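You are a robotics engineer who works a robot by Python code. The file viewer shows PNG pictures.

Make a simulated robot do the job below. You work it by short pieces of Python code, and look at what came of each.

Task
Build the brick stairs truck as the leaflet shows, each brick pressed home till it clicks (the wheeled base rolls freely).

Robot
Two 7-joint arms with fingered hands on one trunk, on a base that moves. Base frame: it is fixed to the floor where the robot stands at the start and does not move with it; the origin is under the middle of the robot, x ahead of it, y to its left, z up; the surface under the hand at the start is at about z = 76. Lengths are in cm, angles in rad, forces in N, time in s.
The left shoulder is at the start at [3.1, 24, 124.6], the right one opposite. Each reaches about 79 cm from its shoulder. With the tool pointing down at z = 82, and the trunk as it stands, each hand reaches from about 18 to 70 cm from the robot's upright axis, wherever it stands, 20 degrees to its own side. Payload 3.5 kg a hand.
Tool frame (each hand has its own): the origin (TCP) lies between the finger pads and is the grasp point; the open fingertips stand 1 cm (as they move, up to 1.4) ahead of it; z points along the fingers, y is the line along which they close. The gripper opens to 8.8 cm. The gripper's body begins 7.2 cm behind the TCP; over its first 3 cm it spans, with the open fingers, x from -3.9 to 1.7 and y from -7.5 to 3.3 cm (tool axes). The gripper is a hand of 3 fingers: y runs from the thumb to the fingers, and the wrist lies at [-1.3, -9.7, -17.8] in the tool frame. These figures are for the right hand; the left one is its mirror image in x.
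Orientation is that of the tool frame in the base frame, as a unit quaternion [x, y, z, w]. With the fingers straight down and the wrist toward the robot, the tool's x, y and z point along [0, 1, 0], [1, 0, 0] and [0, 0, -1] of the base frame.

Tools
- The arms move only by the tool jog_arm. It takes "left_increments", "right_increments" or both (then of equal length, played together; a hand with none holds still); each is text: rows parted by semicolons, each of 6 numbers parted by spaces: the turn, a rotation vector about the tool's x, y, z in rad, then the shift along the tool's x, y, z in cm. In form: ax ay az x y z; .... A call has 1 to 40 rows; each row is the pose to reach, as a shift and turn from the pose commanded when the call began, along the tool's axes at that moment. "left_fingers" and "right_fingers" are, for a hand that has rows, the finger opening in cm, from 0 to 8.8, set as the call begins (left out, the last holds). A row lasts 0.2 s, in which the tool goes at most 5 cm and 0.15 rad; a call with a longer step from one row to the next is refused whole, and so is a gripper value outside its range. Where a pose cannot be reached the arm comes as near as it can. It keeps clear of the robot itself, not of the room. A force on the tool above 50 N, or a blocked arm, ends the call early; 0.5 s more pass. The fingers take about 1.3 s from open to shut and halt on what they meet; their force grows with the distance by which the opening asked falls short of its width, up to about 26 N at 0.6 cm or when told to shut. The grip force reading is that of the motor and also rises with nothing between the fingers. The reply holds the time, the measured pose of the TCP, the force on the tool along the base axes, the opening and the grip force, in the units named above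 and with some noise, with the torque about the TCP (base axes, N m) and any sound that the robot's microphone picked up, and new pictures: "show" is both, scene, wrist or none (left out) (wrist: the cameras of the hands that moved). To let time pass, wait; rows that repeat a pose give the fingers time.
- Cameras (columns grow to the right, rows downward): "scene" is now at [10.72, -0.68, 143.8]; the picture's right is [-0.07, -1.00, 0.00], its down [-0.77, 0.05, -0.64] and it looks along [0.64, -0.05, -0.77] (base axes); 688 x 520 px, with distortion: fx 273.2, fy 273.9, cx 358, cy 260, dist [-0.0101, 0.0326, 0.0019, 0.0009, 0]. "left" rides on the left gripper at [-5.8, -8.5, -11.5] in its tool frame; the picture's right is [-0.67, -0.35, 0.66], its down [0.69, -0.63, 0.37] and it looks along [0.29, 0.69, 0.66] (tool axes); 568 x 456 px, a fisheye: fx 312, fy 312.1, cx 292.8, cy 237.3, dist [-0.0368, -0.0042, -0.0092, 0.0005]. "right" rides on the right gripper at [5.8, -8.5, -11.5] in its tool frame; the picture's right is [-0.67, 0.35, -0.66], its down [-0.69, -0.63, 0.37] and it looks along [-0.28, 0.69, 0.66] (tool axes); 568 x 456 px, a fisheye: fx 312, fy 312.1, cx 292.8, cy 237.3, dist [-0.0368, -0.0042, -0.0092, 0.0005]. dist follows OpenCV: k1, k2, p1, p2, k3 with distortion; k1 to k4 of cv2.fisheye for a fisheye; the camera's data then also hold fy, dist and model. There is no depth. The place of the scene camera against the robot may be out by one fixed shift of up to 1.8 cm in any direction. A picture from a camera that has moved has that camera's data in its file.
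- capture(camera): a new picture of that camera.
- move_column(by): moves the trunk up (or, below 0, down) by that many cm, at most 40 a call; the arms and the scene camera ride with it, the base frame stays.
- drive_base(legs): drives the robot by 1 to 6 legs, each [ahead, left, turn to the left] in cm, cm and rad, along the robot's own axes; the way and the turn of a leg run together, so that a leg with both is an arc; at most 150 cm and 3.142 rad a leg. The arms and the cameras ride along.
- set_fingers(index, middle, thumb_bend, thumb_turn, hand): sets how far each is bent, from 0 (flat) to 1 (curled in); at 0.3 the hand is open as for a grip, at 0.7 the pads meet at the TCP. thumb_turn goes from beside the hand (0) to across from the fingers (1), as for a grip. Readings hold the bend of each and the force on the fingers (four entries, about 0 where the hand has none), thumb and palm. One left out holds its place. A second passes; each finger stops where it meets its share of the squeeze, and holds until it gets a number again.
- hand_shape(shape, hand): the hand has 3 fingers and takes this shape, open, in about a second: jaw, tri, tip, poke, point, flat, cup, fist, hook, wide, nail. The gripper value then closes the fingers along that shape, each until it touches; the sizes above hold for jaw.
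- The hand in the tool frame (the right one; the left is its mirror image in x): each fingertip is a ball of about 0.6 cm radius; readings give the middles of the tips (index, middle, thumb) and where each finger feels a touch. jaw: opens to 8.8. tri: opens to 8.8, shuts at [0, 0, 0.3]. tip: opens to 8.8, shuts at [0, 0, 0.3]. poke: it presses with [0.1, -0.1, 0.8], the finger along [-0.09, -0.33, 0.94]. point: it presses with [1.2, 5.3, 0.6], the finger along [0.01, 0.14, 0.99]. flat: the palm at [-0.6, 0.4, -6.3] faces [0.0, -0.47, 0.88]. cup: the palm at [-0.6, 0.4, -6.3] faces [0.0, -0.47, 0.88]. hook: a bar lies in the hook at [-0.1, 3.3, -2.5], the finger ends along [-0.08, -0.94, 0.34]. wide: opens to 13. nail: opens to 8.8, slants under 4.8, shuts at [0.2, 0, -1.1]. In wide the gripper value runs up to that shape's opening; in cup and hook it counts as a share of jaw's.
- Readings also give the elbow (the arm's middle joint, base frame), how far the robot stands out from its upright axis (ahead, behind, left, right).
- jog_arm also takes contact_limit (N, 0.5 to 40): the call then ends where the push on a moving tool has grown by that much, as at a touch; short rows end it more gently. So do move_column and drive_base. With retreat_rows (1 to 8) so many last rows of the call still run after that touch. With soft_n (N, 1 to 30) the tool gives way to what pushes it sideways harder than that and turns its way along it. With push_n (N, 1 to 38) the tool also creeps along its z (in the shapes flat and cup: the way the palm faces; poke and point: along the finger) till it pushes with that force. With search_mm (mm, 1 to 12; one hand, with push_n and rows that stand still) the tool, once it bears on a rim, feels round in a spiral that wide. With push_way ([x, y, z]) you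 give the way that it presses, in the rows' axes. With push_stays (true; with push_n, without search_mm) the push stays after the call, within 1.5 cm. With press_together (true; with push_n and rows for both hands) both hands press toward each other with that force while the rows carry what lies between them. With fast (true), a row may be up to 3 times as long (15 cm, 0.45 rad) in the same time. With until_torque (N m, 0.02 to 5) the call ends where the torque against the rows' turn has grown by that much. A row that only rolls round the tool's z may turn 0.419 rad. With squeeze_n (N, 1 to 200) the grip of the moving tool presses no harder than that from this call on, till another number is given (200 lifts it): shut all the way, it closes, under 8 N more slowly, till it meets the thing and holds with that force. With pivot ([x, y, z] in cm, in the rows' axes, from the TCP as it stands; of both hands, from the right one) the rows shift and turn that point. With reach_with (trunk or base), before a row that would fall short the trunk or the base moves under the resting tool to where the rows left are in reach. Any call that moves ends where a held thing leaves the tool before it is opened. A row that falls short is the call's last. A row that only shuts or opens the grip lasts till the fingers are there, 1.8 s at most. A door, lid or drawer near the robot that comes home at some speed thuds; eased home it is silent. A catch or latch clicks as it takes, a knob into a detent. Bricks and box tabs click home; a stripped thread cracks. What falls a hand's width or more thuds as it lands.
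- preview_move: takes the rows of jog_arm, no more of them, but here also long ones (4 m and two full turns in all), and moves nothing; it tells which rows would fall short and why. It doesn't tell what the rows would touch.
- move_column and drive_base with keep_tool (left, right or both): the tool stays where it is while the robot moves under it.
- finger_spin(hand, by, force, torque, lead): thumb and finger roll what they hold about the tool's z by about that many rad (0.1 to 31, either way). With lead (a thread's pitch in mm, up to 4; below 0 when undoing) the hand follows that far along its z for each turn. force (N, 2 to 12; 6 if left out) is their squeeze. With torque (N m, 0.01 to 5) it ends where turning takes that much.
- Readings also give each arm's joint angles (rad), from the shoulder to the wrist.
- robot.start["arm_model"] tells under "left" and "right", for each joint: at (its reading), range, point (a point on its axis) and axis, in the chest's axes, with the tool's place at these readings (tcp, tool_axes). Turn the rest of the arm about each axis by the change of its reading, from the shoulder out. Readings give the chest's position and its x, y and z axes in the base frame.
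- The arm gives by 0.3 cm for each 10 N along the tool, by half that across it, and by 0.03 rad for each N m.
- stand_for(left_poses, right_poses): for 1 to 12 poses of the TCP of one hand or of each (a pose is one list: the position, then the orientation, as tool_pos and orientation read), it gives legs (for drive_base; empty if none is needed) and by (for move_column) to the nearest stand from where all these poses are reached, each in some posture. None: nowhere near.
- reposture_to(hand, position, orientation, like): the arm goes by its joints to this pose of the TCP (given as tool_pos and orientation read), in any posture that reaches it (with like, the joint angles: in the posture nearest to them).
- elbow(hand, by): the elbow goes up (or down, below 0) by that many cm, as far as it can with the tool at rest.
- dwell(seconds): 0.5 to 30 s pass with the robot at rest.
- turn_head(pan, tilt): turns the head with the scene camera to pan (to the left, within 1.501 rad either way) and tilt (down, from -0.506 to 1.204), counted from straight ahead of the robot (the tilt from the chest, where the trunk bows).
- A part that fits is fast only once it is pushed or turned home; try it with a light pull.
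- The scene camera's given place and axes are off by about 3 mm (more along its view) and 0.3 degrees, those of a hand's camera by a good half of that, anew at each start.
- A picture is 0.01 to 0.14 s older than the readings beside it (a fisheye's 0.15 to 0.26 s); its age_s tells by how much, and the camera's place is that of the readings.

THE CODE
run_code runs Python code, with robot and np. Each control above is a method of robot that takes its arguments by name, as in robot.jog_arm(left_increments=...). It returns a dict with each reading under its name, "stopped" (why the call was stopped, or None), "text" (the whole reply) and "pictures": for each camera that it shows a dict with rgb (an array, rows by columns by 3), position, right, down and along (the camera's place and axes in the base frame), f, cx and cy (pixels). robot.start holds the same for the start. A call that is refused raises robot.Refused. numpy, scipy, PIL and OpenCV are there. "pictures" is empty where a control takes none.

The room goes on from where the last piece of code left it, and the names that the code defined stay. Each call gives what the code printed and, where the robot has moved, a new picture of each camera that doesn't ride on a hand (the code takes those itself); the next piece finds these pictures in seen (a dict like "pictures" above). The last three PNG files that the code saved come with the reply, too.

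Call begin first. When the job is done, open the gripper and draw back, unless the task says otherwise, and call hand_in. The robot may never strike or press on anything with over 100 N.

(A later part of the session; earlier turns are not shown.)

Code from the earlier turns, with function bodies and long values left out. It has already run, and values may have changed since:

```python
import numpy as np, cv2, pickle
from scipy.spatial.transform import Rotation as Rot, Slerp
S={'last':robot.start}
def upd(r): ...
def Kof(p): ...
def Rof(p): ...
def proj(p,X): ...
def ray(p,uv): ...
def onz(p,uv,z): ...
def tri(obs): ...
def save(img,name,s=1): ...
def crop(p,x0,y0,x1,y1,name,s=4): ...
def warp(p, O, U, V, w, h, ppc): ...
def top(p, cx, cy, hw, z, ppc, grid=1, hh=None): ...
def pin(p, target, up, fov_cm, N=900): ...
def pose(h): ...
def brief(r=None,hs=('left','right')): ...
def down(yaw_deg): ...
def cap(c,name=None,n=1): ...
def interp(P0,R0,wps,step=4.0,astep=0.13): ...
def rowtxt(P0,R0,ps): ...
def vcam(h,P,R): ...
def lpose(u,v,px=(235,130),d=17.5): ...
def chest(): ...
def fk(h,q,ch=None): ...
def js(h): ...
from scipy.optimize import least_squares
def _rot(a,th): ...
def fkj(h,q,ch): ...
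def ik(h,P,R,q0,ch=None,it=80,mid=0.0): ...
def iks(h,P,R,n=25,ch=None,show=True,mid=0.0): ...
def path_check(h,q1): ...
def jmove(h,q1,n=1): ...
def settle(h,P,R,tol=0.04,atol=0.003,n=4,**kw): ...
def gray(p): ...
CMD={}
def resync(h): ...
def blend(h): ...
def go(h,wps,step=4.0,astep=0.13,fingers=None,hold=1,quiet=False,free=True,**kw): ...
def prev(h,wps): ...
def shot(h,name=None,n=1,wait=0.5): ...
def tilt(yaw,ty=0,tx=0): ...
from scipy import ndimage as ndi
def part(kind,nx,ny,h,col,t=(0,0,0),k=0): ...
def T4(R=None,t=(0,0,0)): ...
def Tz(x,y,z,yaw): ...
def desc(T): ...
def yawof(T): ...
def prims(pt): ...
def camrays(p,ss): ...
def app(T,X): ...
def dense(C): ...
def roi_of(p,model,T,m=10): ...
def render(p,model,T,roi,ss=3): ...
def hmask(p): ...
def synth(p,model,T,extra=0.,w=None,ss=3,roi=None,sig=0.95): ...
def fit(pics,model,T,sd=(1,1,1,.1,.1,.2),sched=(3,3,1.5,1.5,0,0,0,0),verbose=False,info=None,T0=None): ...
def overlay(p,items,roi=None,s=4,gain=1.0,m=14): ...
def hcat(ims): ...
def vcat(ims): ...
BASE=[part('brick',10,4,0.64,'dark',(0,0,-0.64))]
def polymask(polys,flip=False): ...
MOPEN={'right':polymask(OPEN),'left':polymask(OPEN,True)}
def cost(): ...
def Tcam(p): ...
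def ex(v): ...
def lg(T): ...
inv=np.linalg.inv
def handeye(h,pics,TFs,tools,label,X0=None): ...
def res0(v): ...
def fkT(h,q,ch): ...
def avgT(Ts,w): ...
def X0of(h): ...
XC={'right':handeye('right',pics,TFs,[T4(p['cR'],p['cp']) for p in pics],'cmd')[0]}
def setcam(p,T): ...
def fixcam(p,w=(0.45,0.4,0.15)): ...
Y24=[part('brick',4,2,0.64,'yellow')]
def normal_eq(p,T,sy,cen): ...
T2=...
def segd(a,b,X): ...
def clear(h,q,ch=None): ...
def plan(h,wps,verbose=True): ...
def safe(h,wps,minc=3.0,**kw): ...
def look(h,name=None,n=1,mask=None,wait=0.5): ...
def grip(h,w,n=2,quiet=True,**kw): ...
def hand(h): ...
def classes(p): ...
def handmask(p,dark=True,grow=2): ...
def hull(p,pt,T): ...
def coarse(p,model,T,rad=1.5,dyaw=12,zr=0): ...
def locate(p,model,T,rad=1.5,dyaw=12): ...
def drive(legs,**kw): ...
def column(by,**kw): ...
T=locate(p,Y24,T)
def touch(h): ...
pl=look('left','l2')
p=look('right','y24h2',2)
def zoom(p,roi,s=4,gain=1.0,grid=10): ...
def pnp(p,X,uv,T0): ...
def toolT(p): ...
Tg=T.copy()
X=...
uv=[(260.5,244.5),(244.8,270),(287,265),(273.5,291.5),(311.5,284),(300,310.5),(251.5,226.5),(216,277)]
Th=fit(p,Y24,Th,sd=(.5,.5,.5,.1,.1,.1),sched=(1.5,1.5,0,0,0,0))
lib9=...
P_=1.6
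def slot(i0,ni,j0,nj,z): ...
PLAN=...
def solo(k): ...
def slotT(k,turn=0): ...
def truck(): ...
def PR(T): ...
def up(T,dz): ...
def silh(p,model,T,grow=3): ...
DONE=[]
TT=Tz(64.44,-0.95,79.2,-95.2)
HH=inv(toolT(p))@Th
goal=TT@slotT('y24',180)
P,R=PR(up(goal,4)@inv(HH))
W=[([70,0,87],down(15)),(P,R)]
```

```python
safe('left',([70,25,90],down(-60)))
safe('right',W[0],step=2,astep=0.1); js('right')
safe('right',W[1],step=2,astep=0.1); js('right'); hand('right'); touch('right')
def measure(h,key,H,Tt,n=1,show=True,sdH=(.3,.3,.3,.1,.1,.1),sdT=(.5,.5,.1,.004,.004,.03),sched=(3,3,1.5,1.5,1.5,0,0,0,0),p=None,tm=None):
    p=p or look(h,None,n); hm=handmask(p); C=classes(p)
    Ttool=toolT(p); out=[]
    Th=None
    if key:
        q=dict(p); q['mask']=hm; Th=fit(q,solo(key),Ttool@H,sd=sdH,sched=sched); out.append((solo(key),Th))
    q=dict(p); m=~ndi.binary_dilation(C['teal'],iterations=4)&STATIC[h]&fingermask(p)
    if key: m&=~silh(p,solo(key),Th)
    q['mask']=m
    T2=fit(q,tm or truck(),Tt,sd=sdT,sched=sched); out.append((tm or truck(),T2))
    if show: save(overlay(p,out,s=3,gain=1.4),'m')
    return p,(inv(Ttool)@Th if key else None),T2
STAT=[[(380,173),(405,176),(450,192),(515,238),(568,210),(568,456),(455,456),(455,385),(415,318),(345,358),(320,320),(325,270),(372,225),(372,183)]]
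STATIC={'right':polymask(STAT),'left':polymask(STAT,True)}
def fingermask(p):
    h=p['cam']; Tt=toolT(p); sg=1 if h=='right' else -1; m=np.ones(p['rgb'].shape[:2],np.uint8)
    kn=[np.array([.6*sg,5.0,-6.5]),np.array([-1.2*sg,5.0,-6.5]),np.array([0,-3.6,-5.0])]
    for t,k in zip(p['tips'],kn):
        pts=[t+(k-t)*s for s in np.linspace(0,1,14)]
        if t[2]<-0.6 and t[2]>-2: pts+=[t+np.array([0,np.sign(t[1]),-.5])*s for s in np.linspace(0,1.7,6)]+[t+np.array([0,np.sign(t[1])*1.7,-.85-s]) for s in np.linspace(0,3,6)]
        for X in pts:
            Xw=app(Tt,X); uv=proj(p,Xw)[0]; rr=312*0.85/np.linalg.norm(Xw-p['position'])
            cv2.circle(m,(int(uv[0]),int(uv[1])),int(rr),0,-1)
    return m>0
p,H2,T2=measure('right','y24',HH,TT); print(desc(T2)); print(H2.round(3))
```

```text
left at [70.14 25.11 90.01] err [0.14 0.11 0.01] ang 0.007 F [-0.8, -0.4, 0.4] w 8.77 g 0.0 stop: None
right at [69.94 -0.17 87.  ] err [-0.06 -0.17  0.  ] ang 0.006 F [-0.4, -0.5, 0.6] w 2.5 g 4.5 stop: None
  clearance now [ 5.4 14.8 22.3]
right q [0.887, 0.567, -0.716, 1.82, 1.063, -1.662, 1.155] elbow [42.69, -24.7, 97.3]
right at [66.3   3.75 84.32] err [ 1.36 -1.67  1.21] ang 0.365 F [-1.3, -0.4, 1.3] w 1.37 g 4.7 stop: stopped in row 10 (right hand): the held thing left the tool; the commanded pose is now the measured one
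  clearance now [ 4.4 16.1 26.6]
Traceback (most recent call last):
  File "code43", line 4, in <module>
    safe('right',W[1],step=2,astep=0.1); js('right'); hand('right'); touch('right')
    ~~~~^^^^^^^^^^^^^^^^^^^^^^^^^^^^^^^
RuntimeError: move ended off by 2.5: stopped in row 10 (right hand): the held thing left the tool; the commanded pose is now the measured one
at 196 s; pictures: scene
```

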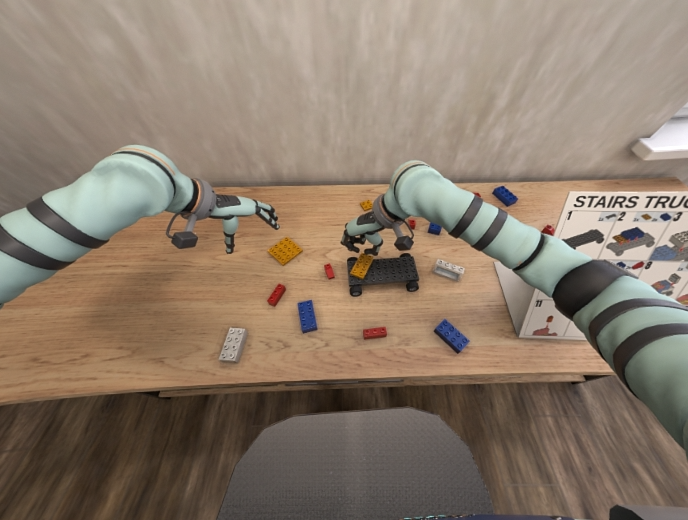

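```python
print(S['last']['text'][-300:])
def measure(h,key,H,Tt,n=1,show=True,sdH=(.3,.3,.3,.1,.1,.1),sdT=(.5,.5,.1,.004,.004,.03),sched=(3,3,1.5,1.5,1.5,0,0,0,0),p=None,tm=None):
    p=p or look(h,None,n); hm=handmask(p); C=classes(p)
    Ttool=toolT(p); out=[]
    Th=None
    if key:
        q=dict(p); q['mask']=hm; Th=fit(q,solo(key),Ttool@H,sd=sdH,sched=sched); out.append((solo(key),Th))
    q=dict(p); m=~ndi.binary_dilation(ndi.binary_opening(C['teal'],iterations=2),iterations=4)&STATIC[h]&fingermask(p)
    if key: m&=~silh(p,solo(key),Th)
    q['mask']=m
    T2=fit(q,tm or truck(),Tt,sd=sdT,sched=sched); out.append((tm or truck(),T2))
    if show: save(overlay(p,out,s=3,gain=1.4),'m')
    return p,(inv(Ttool)@Th if key else None),T2
STAT=[[(380,173),(405,176),(450,192),(515,238),(568,210),(568,456),(455,456),(455,385),(415,318),(345,358),(320,320),(325,270),(372,225),(372,183)]]
STATIC={'right':polymask(STAT),'left':polymask(STAT,True)}
def fingermask(p):
    h=p['cam']; Tt=toolT(p); sg=1 if h=='right' else -1; m=np.ones(p['rgb'].shape[:2],np.uint8)
    kn=[np.array([.6*sg,5.0,-6.5]),np.array([-1.2*sg,5.0,-6.5]),np.array([0,-3.6,-5.0])]
    for t,k in zip(p['tips'],kn):
        pts=[t+(k-t)*s for s in np.linspace(0,1,14)]
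        if t[2]<-0.6 and t[2]>-2: pts+=[t+np.array([0,np.sign(t[1]),-.5])*s for s in np.linspace(0,1.7,6)]+[t+np.array([0,np.sign(t[1])*1.7,-.85-s]) for s in np.linspace(0,3,6)]
        for X in pts:
            Xw=app(Tt,X); uv=proj(p,Xw)[0]; rr=312*0.85/np.linalg.norm(Xw-p['position'])
            cv2.circle(m,(int(uv[0]),int(uv[1])),int(rr),0,-1)
    return m>0
grip('right',4.4,3)
p=look('right'); pl=look('left')
save(p,'a',2); save(zoom(pl,(340,20,540,220),4,1.3),'b')
```

```text
out: [55.3, 25.5, 53.5, 41.7]
chest position: [19.67, 13.08, 114.88]
chest axes: [[0.9827, -0.1191, -0.1416], [0.1202, 0.9927, -0.0004], [0.1407, -0.0166, 0.9899]]
head pan, tilt: [-0.068, 0.829]
stopped in row 10 (right hand): the held thing left the tool; the commanded pose is now the measured one
at 199 s; pictures: scene, a.png, b.png
```

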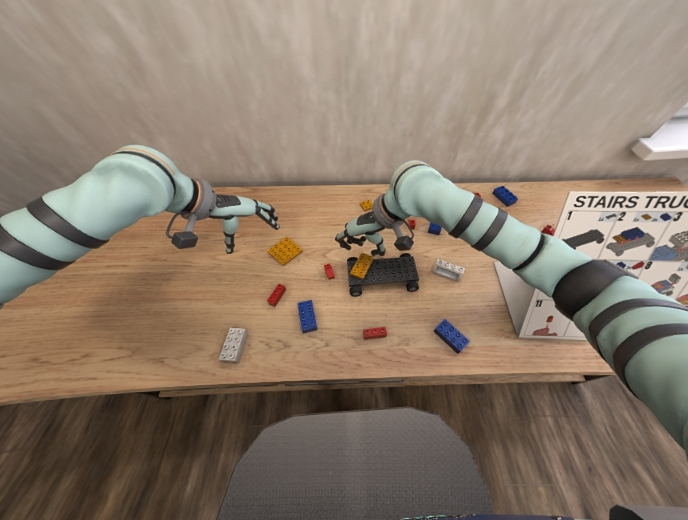

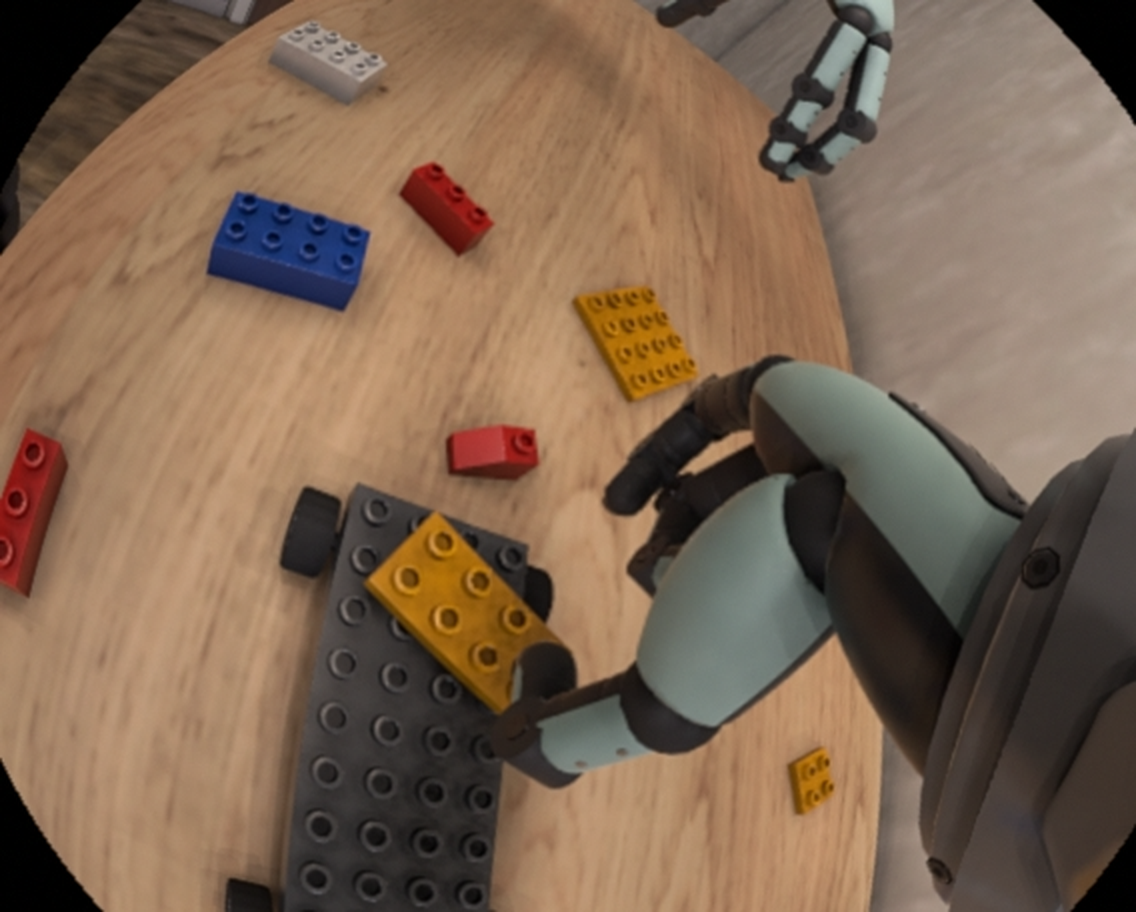

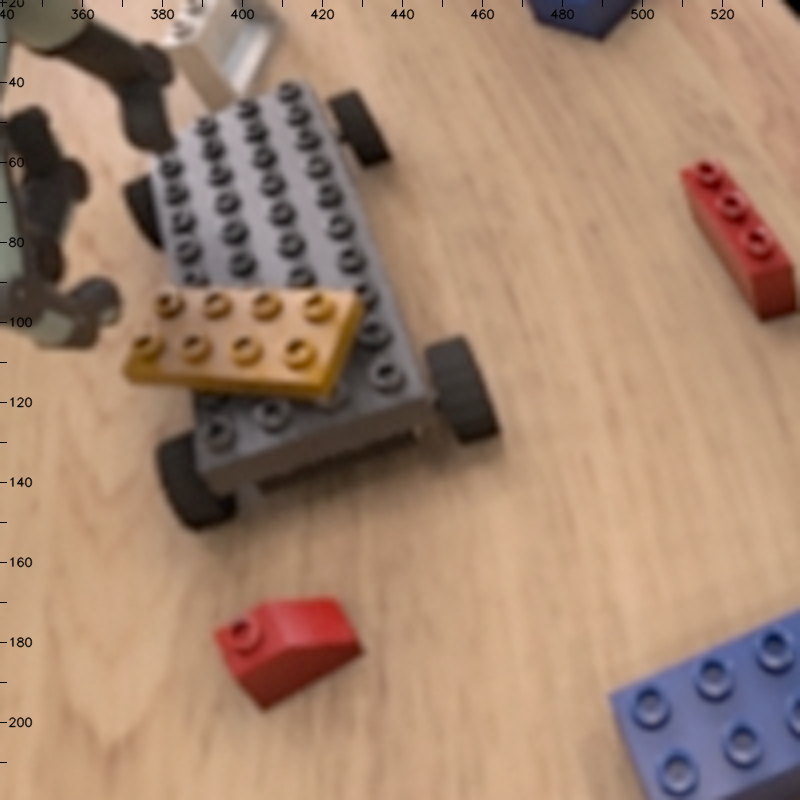

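```python
safe('right',([66,1,87],down(0)),step=2)
upd(robot.hand_shape(shape='jaw',hand='right')); grip('right',8.8,2)
safe('right',([66,-1,85],down(-25)),step=2); js('right')
p=look('right',None,1,MOPEN['right'])
q=dict(p); q['mask']=MOPEN['right']&~ndi.binary_dilation(classes(p)['yellow'],iterations=5)
TT=fit(q,BASE,TT,sd=(.5,.5,.1,.004,.004,.03),sched=(4,4,3,3,1.5,1.5,0,0,0)); print(desc(TT))
T=coarse(p,Y24,Tz(66,3.5,79.62,-30),2,20); T=fit(p,Y24,T,sd=(.3,.3,.2,.05,.05,.1),sched=(1.5,1.5,1.5,0,0,0,0)); print(desc(T)); print(desc(inv(TT)@T))
save(overlay(p,[(Y24,T),(BASE,TT)],s=3,gain=1.3),'a')
```

```text
right at [66.13  1.02 86.95] err [ 0.13  0.02 -0.05] ang 0.011 F [0.5, 0.0, 0.1] w 4.44 g 0.0 stop: None
  clearance now [ 6.9 13.2 26. ]
right at [66.08 -1.03 84.97] err [ 0.08 -0.03 -0.03] ang 0.005 F [-0.3, 0.6, 0.7] w 8.08 g 0.2 stop: None
right q [0.778, 0.387, -0.73, 1.901, 0.979, -2.332, 2.084] elbow [40.62, -19.98, 93.01]
xyz [64.443 -0.911 79.296] yaw -95.42 up(-0.2,-0.0)deg
xyz [65.99   3.559 79.861] yaw -35.62 up(0.8,-0.6)deg
xyz [-4.596  1.12   0.559] yaw 59.80 up(0.4,1.1)deg
at 205 s; pictures: scene, a.png
```

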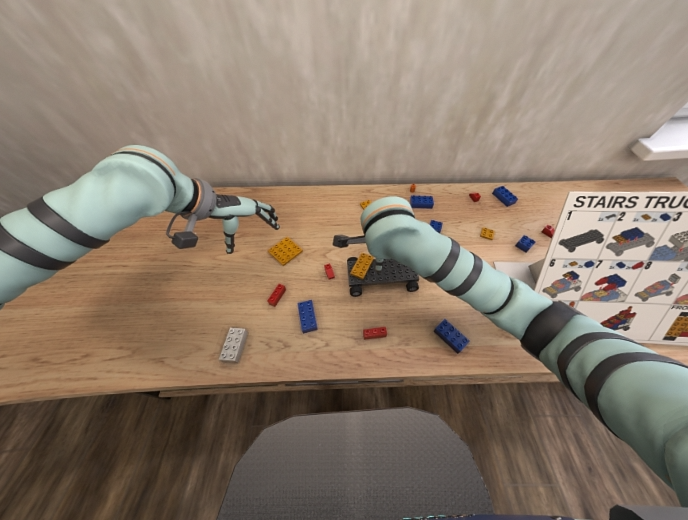

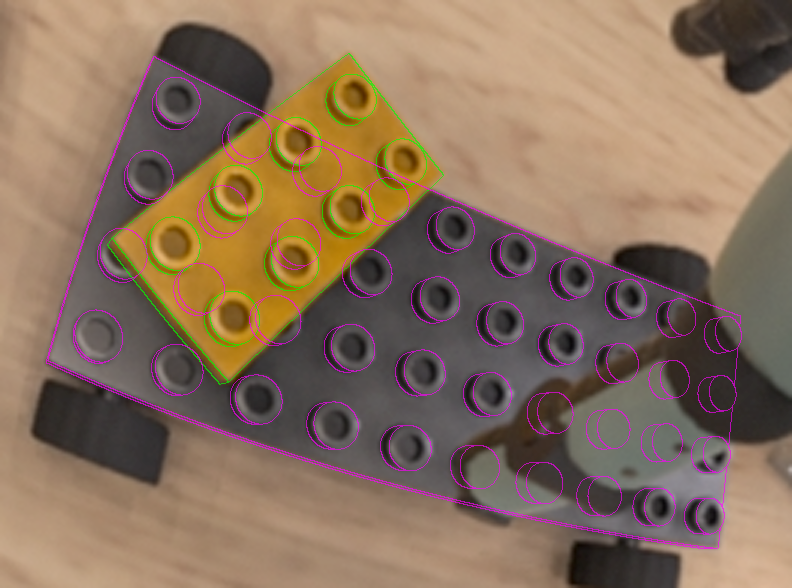

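```python
TT[2,3]=79.25
T=fit(p,Y24,Tz(T[0,3],T[1,3],79.67,yawof(T)),sd=(.3,.3,.003,.001,.001,.1),sched=(1.5,0,0,0)); print(desc(T),desc(inv(TT)@T))
R=down(yawof(T))
th=app(TT,[-6.4,-2.3,0]); 
grip('right',7.2,2); hand('right')
tip=np.array(S['last']['right_fingertips'][2])
c=th-R.apply([0,tip[1],0]); print(c,'offset from plate centre in tool',R.inv().apply(c-T[:3,3]))
safe('right',([c[0],c[1],81.6],R),step=1.5,hold=2)
p=look('right'); save(overlay(p,[(Y24,T)],roi=(170,170,380,400),s=3,gain=1.3),'a')
r=go('right',([c[0],c[1],80.2],R),step=0.15,contact_limit=1.5); hand('right'); touch('right')
p=look('right'); save(overlay(p,[(Y24,T)],roi=(170,170,380,400),s=3,gain=1.3),'b')
```

```text
xyz [66.062  3.5   79.671] yaw -35.61 up(-0.0,0.0)deg xyz [-4.544  1.196  0.415] yaw 59.81 up(-0.0,0.2)deg
right jaw w 7.08 g 0.1 tips [[0.52, 3.84, 0.36], [-0.86, 4.14, 0.33], [-0.04, -4.27, 0.17]] bend [0.39, 0.37, 0.38, 0.98] ff [0.0, 0.0, 0.0, 0.0, 0.0, 0.1] F [-0.1, -0.6, 0.2]
[66.23   3.191 79.245] offset from plate centre in tool [-0.153  0.316  0.426]
right at [66.1   3.09 81.58] err [-0.13 -0.1  -0.02] ang 0.008 F [-0.5, -0.9, 0.0] w 7.01 g 0.1 stop: None
right at [66.21  3.28 80.5 ] err [-0.02  0.09  0.3 ] ang 0.008 F [0.2, -1.0, 0.0] w 7.01 g 0.2 stop: stopped in row 10 (right hand): the force on the tool changed by as much as was asked; the commanded pose now lies on the row's line, as far along as the tool got
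right jaw w 7.01 g 0.2 tips [[0.47, 4.2, 0.33], [-0.86, 4.14, 0.33], [-0.04, -4.27, 0.17]] bend [0.38, 0.37, 0.38, 0.98] ff [0.1, 0.0, 0.0, 0.1, 0.1, 0.1] F [0.2, -1.0, 0.0]
   touch None pos [66.21  3.28 80.5 ]
at 213 s; pictures: scene, a.png, b.png
```

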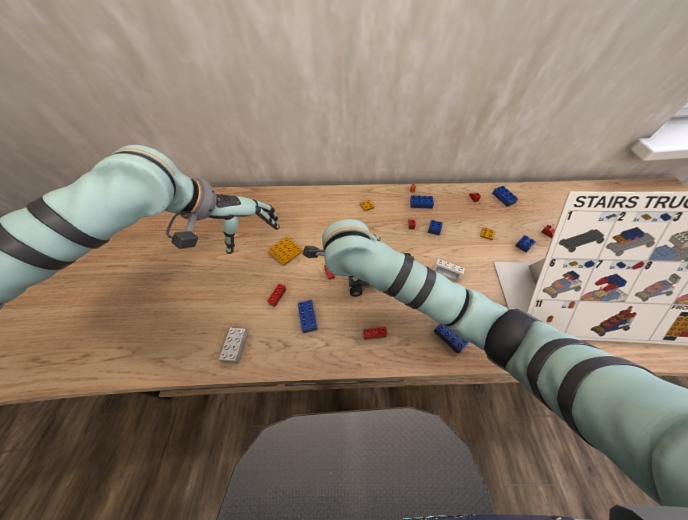

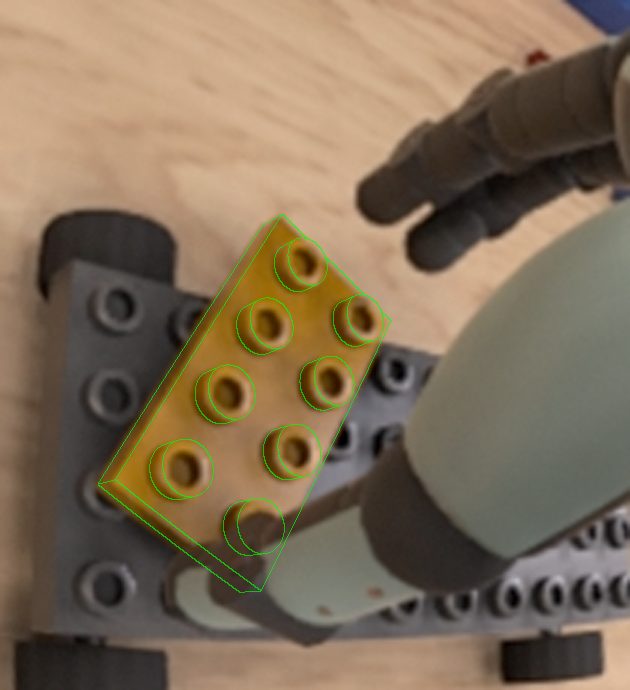

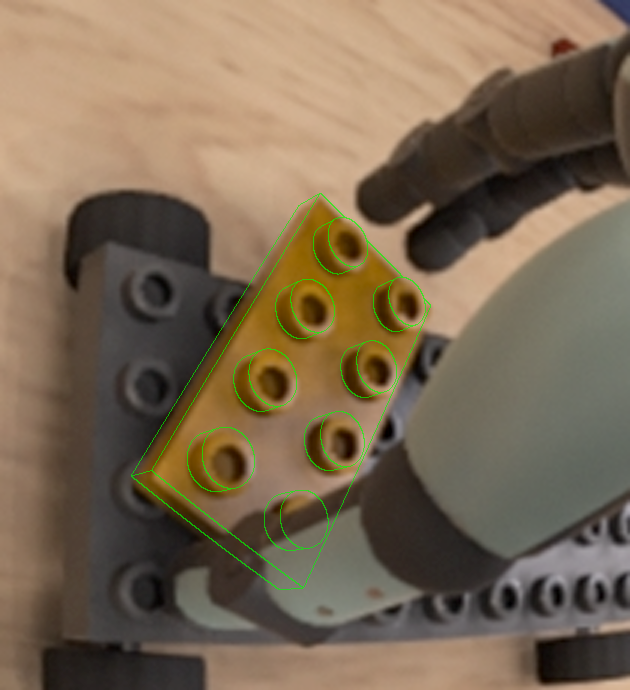

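```python
P,_=CMD['right']
r=go('right',([c[0],c[1],80.1],R),step=0.1,contact_limit=3,hold=2); hand('right'); touch('right')
p,_,T2=measure('right',None,None,TT,show=False); print(desc(T2))
T1=fit(dict(p,mask=handmask(p)),Y24,T,sd=(.3,.3,.003,.001,.001,.1),sched=(1.5,1.5,0,0,0)); print(desc(T1),desc(inv(T2)@T1)); print(S['last']['right_mean force'])
save(overlay(p,[(Y24,T1),(BASE,T2)],roi=(170,170,380,400),s=3,gain=1.3),'b')
```

```text
right at [66.06  3.28 80.52] err [-0.17  0.09  0.42] ang 0.004 F [0.5, -0.2, 0.9] w 6.97 g 0.1 stop: stopped in row 3 (right hand): the force on the tool changed by as much as was asked; the commanded pose now lies on the row's line, as far along as the tool got
right jaw w 6.97 g 0.1 tips [[0.47, 4.2, 0.33], [-0.86, 4.14, 0.33], [-0.11, -4.18, 0.2]] bend [0.38, 0.37, 0.39, 0.99] ff [0.0, 0.0, 0.0, 0.0, 0.0, 0.0] F [0.5, -0.2, 0.9]
   touch None pos [66.06  3.28 80.52]
xyz [64.34  -0.916 79.312] yaw -95.50 up(-0.3,0.1)deg
xyz [65.988  3.507 79.672] yaw -35.55 up(-0.0,0.0)deg xyz [-4.56   1.219  0.357] yaw 59.94 up(0.0,0.2)deg
[-0.46, 0.44, 0.32]
at 214 s; pictures: scene, b.png
```

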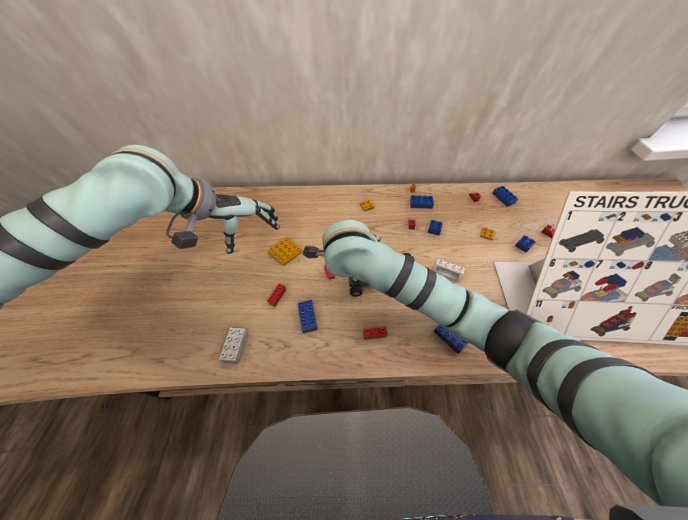

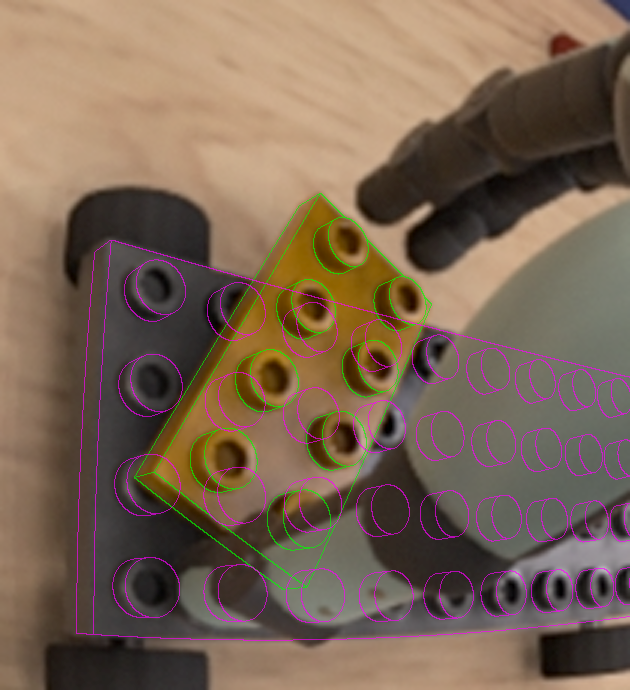

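```python
TT=T2
r=grip('right',0,3,squeeze_n=2.5); hand('right'); touch('right')
p=look('right'); T1=fit(dict(p,mask=handmask(p)),Y24,T1,sd=(.3,.3,.003,.001,.001,.1),sched=(1.5,1.5,0,0,0)); print(desc(inv(TT)@T1))
P0,R0=CMD['right']; H=inv(toolT(p))@T1
goal=TT@Tz(-6.4,0,0,83); goal=Tz(goal[0,3],goal[1,3],T1[2,3]+0.08,yawof(goal))
D=goal@inv(T1); P,R=PR(D@toolT(p)); P=P+(P0-toolT(p)[:3,3])
r=go('right',[(P0+[0,0,0.08],R0),(P,R)],step=0.4,astep=0.08,hold=2); hand('right'); touch('right')
p,H2,T2=measure('right','y24',H,TT,sdH=(.3,.3,.05,.03,.03,.1)); print(desc(T2)); print(desc(inv(T2)@toolT(p)@H2))
```

```text
right jaw w 5.99 g 2.5 tips [[0.45, 3.49, 0.24], [-0.91, 3.58, 0.25], [0.06, -3.79, 0.3]] bend [0.44, 0.43, 0.42, 0.99] ff [2.1, 0.6, 0.0, 0.1, 4.7, 0.0] F [-0.3, 0.2, 1.6]
   touch [[0.47, 3.11, 0.36], [-0.94, 3.1, 0.31], [0.11, -3.57, 0.52]] pos [66.13  3.12 80.59]
xyz [-4.385  1.27   0.357] yaw 59.20 up(0.0,0.2)deg
right at [65.04  5.33 80.59] err [ 0.03 -0.11 -0.01] ang 0.008 F [-0.4, -0.5, 0.2] w 6.02 g 2.6 stop: None
right jaw w 6.02 g 2.6 tips [[0.45, 3.49, 0.24], [-0.91, 3.58, 0.25], [0.01, -3.71, 0.33]] bend [0.43, 0.43, 0.42, 0.99] ff [2.2, 0.9, 0.0, 0.1, 3.0, 0.1] F [-0.4, -0.5, 0.2]
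   touch [[0.51, 3.01, 0.34], [-0.88, 3.13, 0.4], [0.03, -3.22, 0.46]] pos [65.04  5.33 80.59]
xyz [64.389 -0.583 79.203] yaw -95.31 up(-0.1,0.2)deg
xyz [-6.085  0.104  0.431] yaw 83.33 up(1.9,-1.5)deg
at 219 s; pictures: scene, m.png
```

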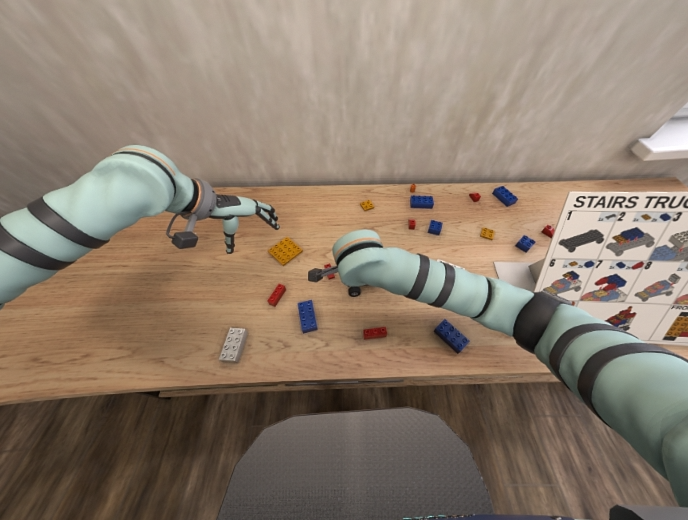

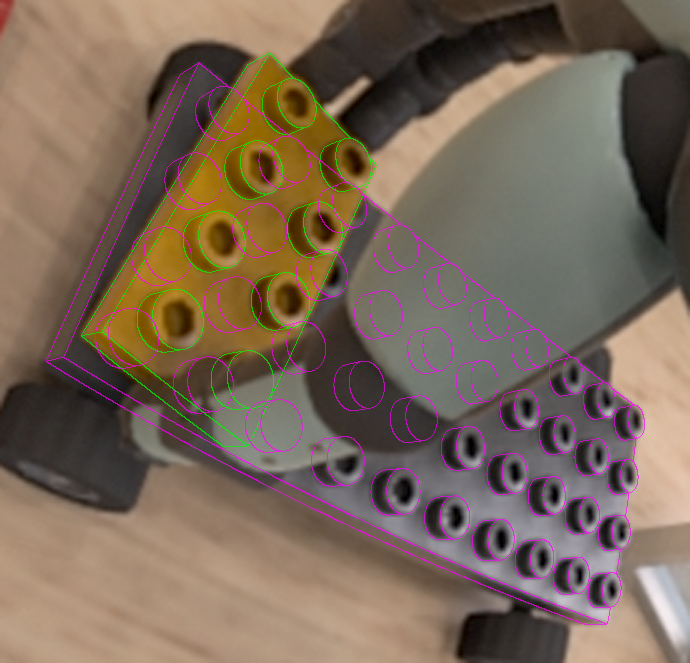

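```python
TT=T2
grip('right',7.2,3); hand('right')
p,H2,T2=measure('right','y24',H2,TT,sdH=(.3,.3,.05,.03,.03,.1),show=False); Tp=toolT(p)@H2; print(desc(T2)); print(desc(inv(T2)@Tp)); TT=T2
R=down(yawof(Tp)); c=Tp[:3,3]
r=go('right',([c[0],c[1],80.25],R),step=0.15,contact_limit=3,hold=2)
r=grip('right',0,3,squeeze_n=8); hand('right'); touch('right')
P,R=CMD['right']
r=go('right',(P+[0,0,0.8],R),step=0.3,hold=2); hand('right'); touch('right')
H=inv(T4(R,P))@Tz(*Tp[:2,3],79.63,yawof(Tp))
p,H2,T2=measure('right','y24',H,TT); print(desc(T2)); print(desc(inv(T2)@toolT(p)@H2)); print(H2.round(3)); print(H.round(3))
```

```text
right jaw w 7.06 g 0.0 tips [[0.43, 4.25, 0.37], [-0.91, 4.23, 0.33], [0.01, -4.32, 0.23]] bend [0.37, 0.38, 0.38, 0.99] ff [0.1, 0.0, 0.1, 0.0, 0.1, 0.0] F [0.6, -0.3, 0.2]
xyz [64.388 -0.595 79.251] yaw -95.28 up(-0.0,0.2)deg
xyz [-6.086  0.105  0.385] yaw 83.32 up(-0.1,-0.2)deg
right at [65.18  5.57 80.24] err [ 0.13  0.11 -0.01] ang 0.007 F [0.5, -0.6, -0.3] w 7.06 g 0.1 stop: None
right jaw w 5.96 g 8.3 tips [[0.48, 3.36, 0.26], [-0.92, 3.46, 0.3], [0.0, -3.71, 0.26]] bend [0.44, 0.43, 0.42, 0.99] ff [5.7, 2.3, 0.1, 0.0, 7.9, 0.1] F [0.0, -0.7, 0.1]
   touch [[0.55, 3.05, 0.3], [-0.9, 3.07, 0.35], [-0.02, -3.28, 0.26]] pos [65.17  5.58 80.24]
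right at [65.29  5.45 80.95] err [ 0.19 -0.04 -0.1 ] ang 0.005 F [-0.2, -0.6, -0.1] w 5.96 g 8.3 stop: None
right jaw w 5.96 g 8.3 tips [[0.48, 3.36, 0.26], [-0.92, 3.46, 0.3], [0.0, -3.71, 0.26]] bend [0.44, 0.43, 0.42, 0.99] ff [5.6, 2.3, 0.0, 0.0, 8.0, 0.0] F [-0.2, -0.6, -0.1]
   touch [[0.5, 3.11, 0.33], [-0.92, 3.05, 0.34], [0.0, -3.29, 0.21]] pos [65.29  5.45 80.95]
xyz [64.346 -0.561 79.323] yaw -95.26 up(-0.0,0.2)deg
xyz [-6.079  0.187  1.227] yaw 83.86 up(0.1,0.3)deg
[[ 0.006  1.     0.005 -0.048]
 [ 1.    -0.006  0.004 -0.092]
 [ 0.004  0.005 -1.     0.475]
 [ 0.     0.     0.     1.   ]]
[[-0.002  1.     0.001 -0.047]
 [ 1.     0.002 -0.001 -0.033]
 [-0.001  0.001 -1.     0.617]
 [ 0.     0.     0.     1.   ]]
at 225 s; pictures: scene, m.png
```

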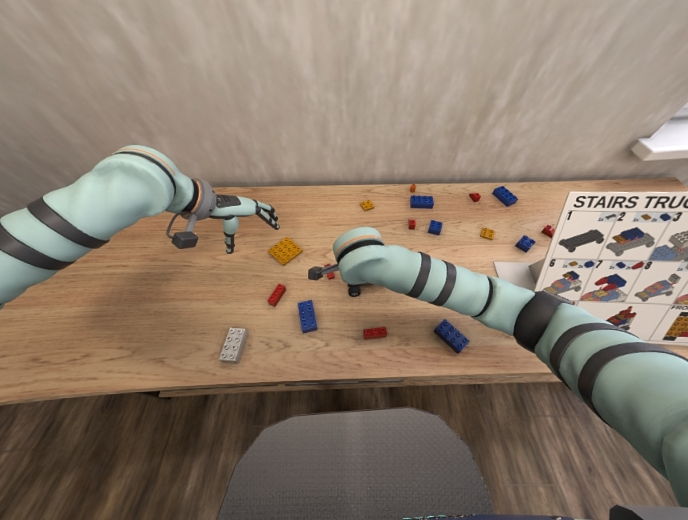

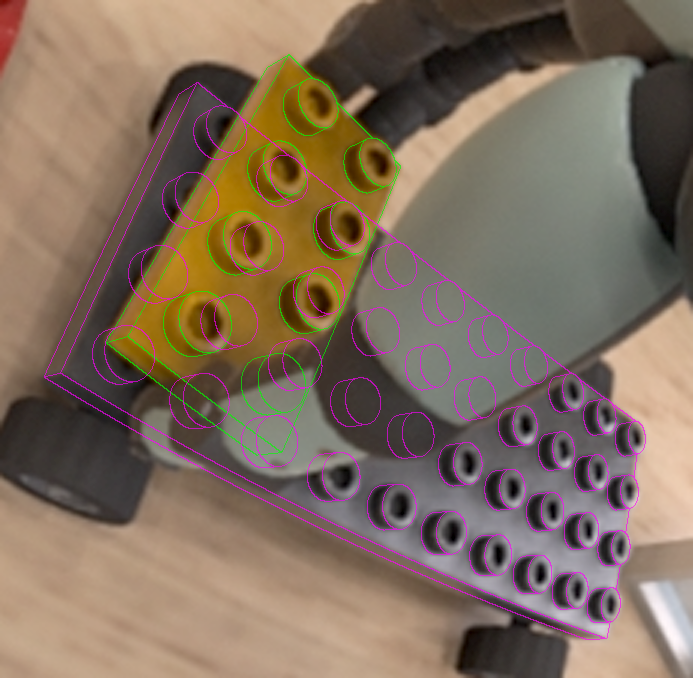

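```python
def rel_err(key,Tt,Tp,sym=None):
    sym=sym or (360 if PLAN[key]['kind']=='slope' else 90 if PLAN[key]['nx']==PLAN[key]['ny'] else 180)
    Rl=inv(Tt)@Tp; d=(yawof(Rl)-90*PLAN[key]['k']); turn=np.round(d/sym)*sym
    return Rl[:3,3]-PLAN[key]['t'],d-turn,np.degrees(np.arcsin(Rl[:2,2])),turn
def align(h,key,dz=0.75,n=3,tol=0.035,off=(0,0),**kw):
    global HH,TT
    for i in range(n+1):
        p,HH,TT=measure(h,key,HH,TT,**kw); Tl=toolT(p); Tp=Tl@HH
        e,a,tl,turn=rel_err(key,TT,Tp); print('  err',e.round(3),'yaw %.2f'%a,'tilt',tl.round(1),'| truck',desc(TT))
        if PLAN[key]['kind']=='round': turn+=a; a=0
        if i==n or (np.abs(e[:2]-off).max()<tol and abs(a)<0.5 and abs(e[2]-dz)<0.15 and np.abs(tl).max()<1.2): break
        goal=TT@T4(None,[off[0],off[1],dz])@slotT(key,turn)
        D=inv(Tl)@goal@inv(HH); P,R=PR(T4(CMD[h][1],CMD[h][0])@D)
        go(h,(P,R),step=0.6,astep=0.06,hold=2,quiet=True)
    return p
HH=H2; TT=T2
p=align('right','y24',sched=(1.5,1.5,0,0,0))
P,R=CMD['right']; z0=P[2]
r=go('right',(P+[0,0,-1.0],R),step=0.1,contact_limit=3,hold=2); hand('right'); touch('right'); print(r['text'][-250:])
p,HH,TT=measure('right','y24',HH,TT,sched=(1.5,1.5,0,0,0)); print(rel_err('y24',TT,toolT(p)@HH),pose('right')[0][2]-z0)
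```

```text
err [0.312 0.181 1.239] yaw -6.17 tilt [0.1 0.4] | truck xyz [64.346 -0.57  79.32 ] yaw -95.25 up(-0.0,0.2)deg
  err [-0.132 -0.125  0.834] yaw 0.01 tilt [-0.1  0.1] | truck xyz [64.394 -0.674 79.259] yaw -95.37 up(-0.2,0.2)deg
  err [ 0.064 -0.005  0.59 ] yaw -2.04 tilt [ 0.2 -0.2] | truck xyz [64.411 -0.659 79.321] yaw -95.31 up(-0.1,0.2)deg
  err [-0.123 -0.051  0.846] yaw 1.37 tilt [0.1 0.2] | truck xyz [64.492 -0.712 79.293] yaw -95.29 up(-0.2,0.4)deg
right at [65.14  5.7  79.97] err [ 0.   -0.05  0.42] ang 0.006 F [-0.9, 0.1, 0.5] w 5.95 g 7.8 stop: stopped in row 9 (right hand): the force on the tool changed by as much as was asked; the commanded pose now lies on the row's line, as far along as the tool got
right jaw w 5.95 g 7.8 tips [[0.52, 3.46, 0.26], [-0.93, 3.47, 0.41], [-0.08, -3.59, 0.24]] bend [0.44, 0.43, 0.42, 0.99] ff [5.5, 2.2, 0.1, 0.0, 7.9, 0.0] F [-0.9, 0.1, 0.5]
   touch [[0.51, 3.09, 0.28], [-0.85, 3.08, 0.39], [0.0, -3.39, 0.16]] pos [65.14  5.7  79.97]
2], [0.1203, 0.9927, -0.0008], [0.141, -0.0163, 0.9899]]
head pan, tilt: [-0.068, 0.829]
stopped in row 9 (right hand): the force on the tool changed by as much as was asked; the commanded pose now lies on the row's line, as far along as the tool got
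(array([-0.039, -0.008,  0.358]), np.float64(0.31589053637458164), array([ 0.031, -0.021]), np.float64(0.0)) -0.5839858445222745
at 233 s; pictures: scene, m.png
```

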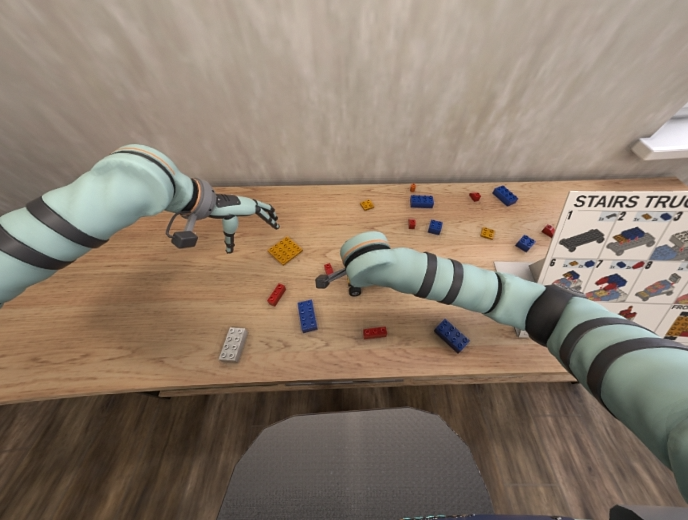

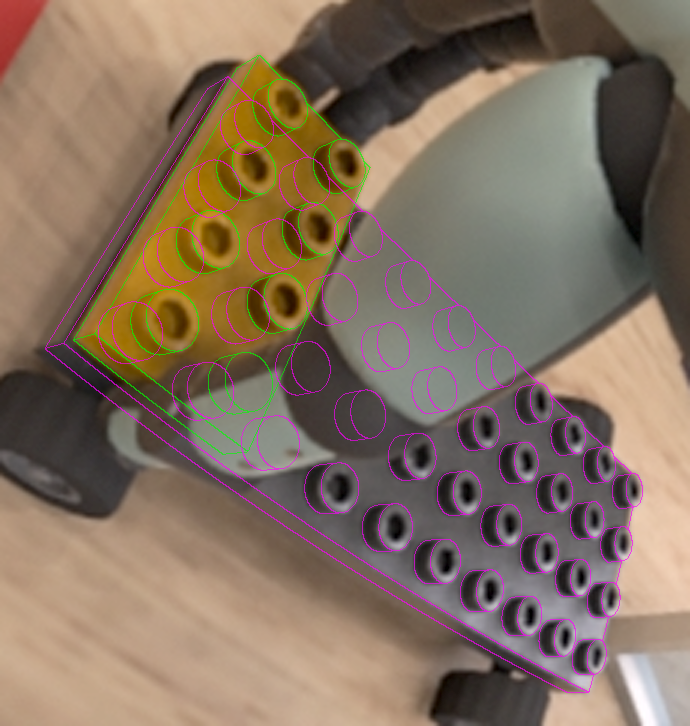

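```python
def tail(r): 
    L=r['text'].split('\n'); i=[k for k,l in enumerate(L) if l.startswith('head pan')][0]; print('   >>',' | '.join(L[i+1:]),[ (k,r[k]) for k in r if 'sound' in k or 'heard' in k])
def push(h,n,rows=6,**kw):
    z0=pose(h)[0].copy()
    r=upd(robot.jog_arm(**{h+'_increments':';'.join(['0 0 0 0 0 0']*rows)},push_n=n,**kw)); resync(h)
    print('  push',n,'moved',(pose(h)[0]-z0).round(2),'F',r[h+'_ft_force'],'M',r[h+'_moment'],'w',r[h+'_width']); tail(r); return r
r=push('right',8,8,squeeze_n=12); hand('right'); touch('right')
p,HH,TT=measure('right','y24',HH,TT,sched=(1.5,1.5,1.5,0,0,0,0)); print(rel_err('y24',TT,toolT(p)@HH),desc(TT)); print(HH.round(3))
```

```text
push 8 moved [-0.07  0.11 -0.15] F [-0.1, 0.3, 7.3] M [-0.01, 0.02, -0.08] w 5.75
   >>  []
right jaw w 5.75 g 12.4 tips [[0.49, 3.36, 0.26], [-0.96, 3.55, 0.24], [-0.08, -3.59, 0.24]] bend [0.45, 0.44, 0.43, 0.99] ff [8.2, 3.4, 0.0, 0.0, 11.6, 0.0] F [-0.1, 0.3, 7.3]
   touch [[0.52, 3.05, 0.3], [-0.9, 3.05, 0.35], [0.0, -3.36, 0.16]] pos [65.07  5.82 79.82]
(array([-0.038,  0.006,  0.332]), np.float64(0.5163994846165281), array([-0.09 , -0.336]), np.float64(0.0)) xyz [64.578 -0.606 79.268] yaw -94.22 up(-0.2,0.3)deg
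[[ 0.001  1.     0.007 -0.069]
 [ 1.    -0.001 -0.002 -0.068]
 [-0.002  0.007 -1.     0.303]
 [ 0.     0.     0.     1.   ]]
at 235 s; pictures: scene, m.png
```

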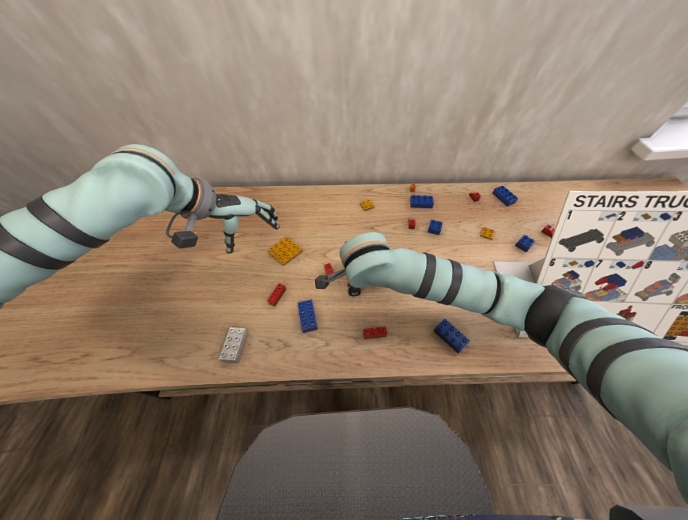

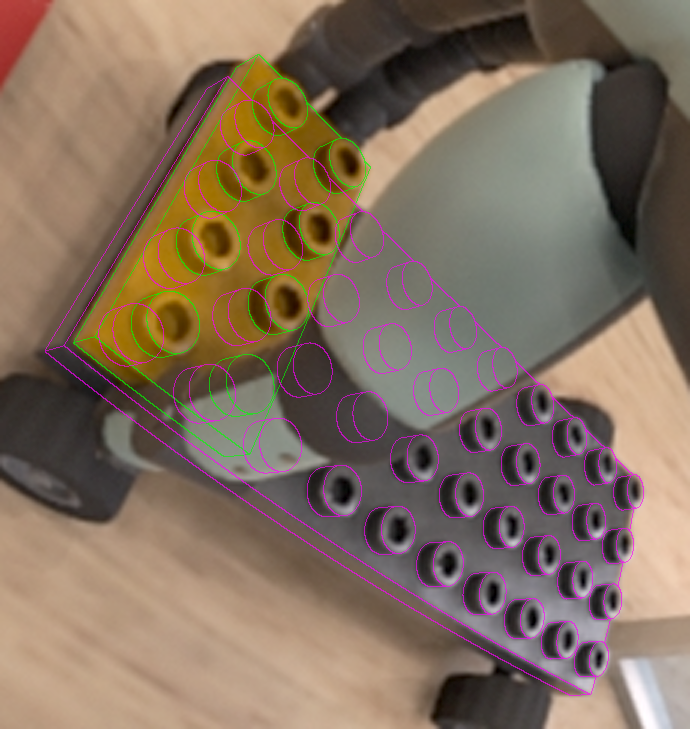

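```python
P,R=CMD['right']
go('right',(P+[0,0,0.2],R),hold=1)
grip('right',7.6,3); hand('right')
P,R=CMD['right']
go('right',(P+[0,-2.5,4],R),step=1.0,hold=2)
def check(h,key,turn=0,p=None,sd=(.2,.2,.3,.05,.05,.05),z0=0.2,show=True,sdT=(.5,.5,.1,.004,.004,.03),sched=(3,3,1.5,1.5,1.5,0,0,0,0)):
    global TT
    p=p or look(h); hm=handmask(p)
    base=~ndi.binary_dilation(ndi.binary_opening(classes(p)['teal'],iterations=2),iterations=4)&STATIC[h]&fingermask(p)
    Tp=up(TT@slotT(key,turn),z0)
    TT=fit(dict(p,mask=base&~silh(p,solo(key),Tp,5)),truck(),TT,sd=sdT,sched=sched)
    Tp=fit(dict(p,mask=hm&base),solo(key),up(TT@slotT(key,turn),z0),sd=sd,sched=sched)
    e,a,tl,_=rel_err(key,TT,Tp); print('  check',key,'err',e.round(3),'yaw %.2f'%a,'tilt',tl.round(1),'| truck',desc(TT))
    if show: save(overlay(p,[(solo(key),Tp),(truck(),TT)],s=3,gain=1.4),'m')
    return p,Tp
p,Tp=check('right','y24')
pl=look('left'); save(zoom(pl,(340,40,500,170),6,1.4),'b')
```

```text
right at [65.07  5.83 79.87] err [ 0.    0.01 -0.15] ang 0.003 F [-0.5, -0.7, 5.1] w 5.74 g 12.4 stop: None
right jaw w 7.45 g 0.1 tips [[0.6, 4.38, 0.32], [-0.84, 4.29, 0.31], [0.06, -4.49, 0.24]] bend [0.36, 0.36, 0.36, 0.98] ff [0.0, 0.0, 0.0, 0.1, 0.0, 0.0] F [0.0, -0.6, 1.2]
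right at [65.17  3.17 83.76] err [ 0.1  -0.16 -0.18] ang 0.002 F [1.3, -0.5, -1.2] w 7.45 g 0.0 stop: None
  check y24 err [0.011 0.015 0.32 ] yaw 0.11 tilt [-0.5 -0.3] | truck xyz [64.432 -0.529 79.3  ] yaw -94.07 up(-0.2,0.1)deg
at 241 s; pictures: scene, m.png, b.png
```

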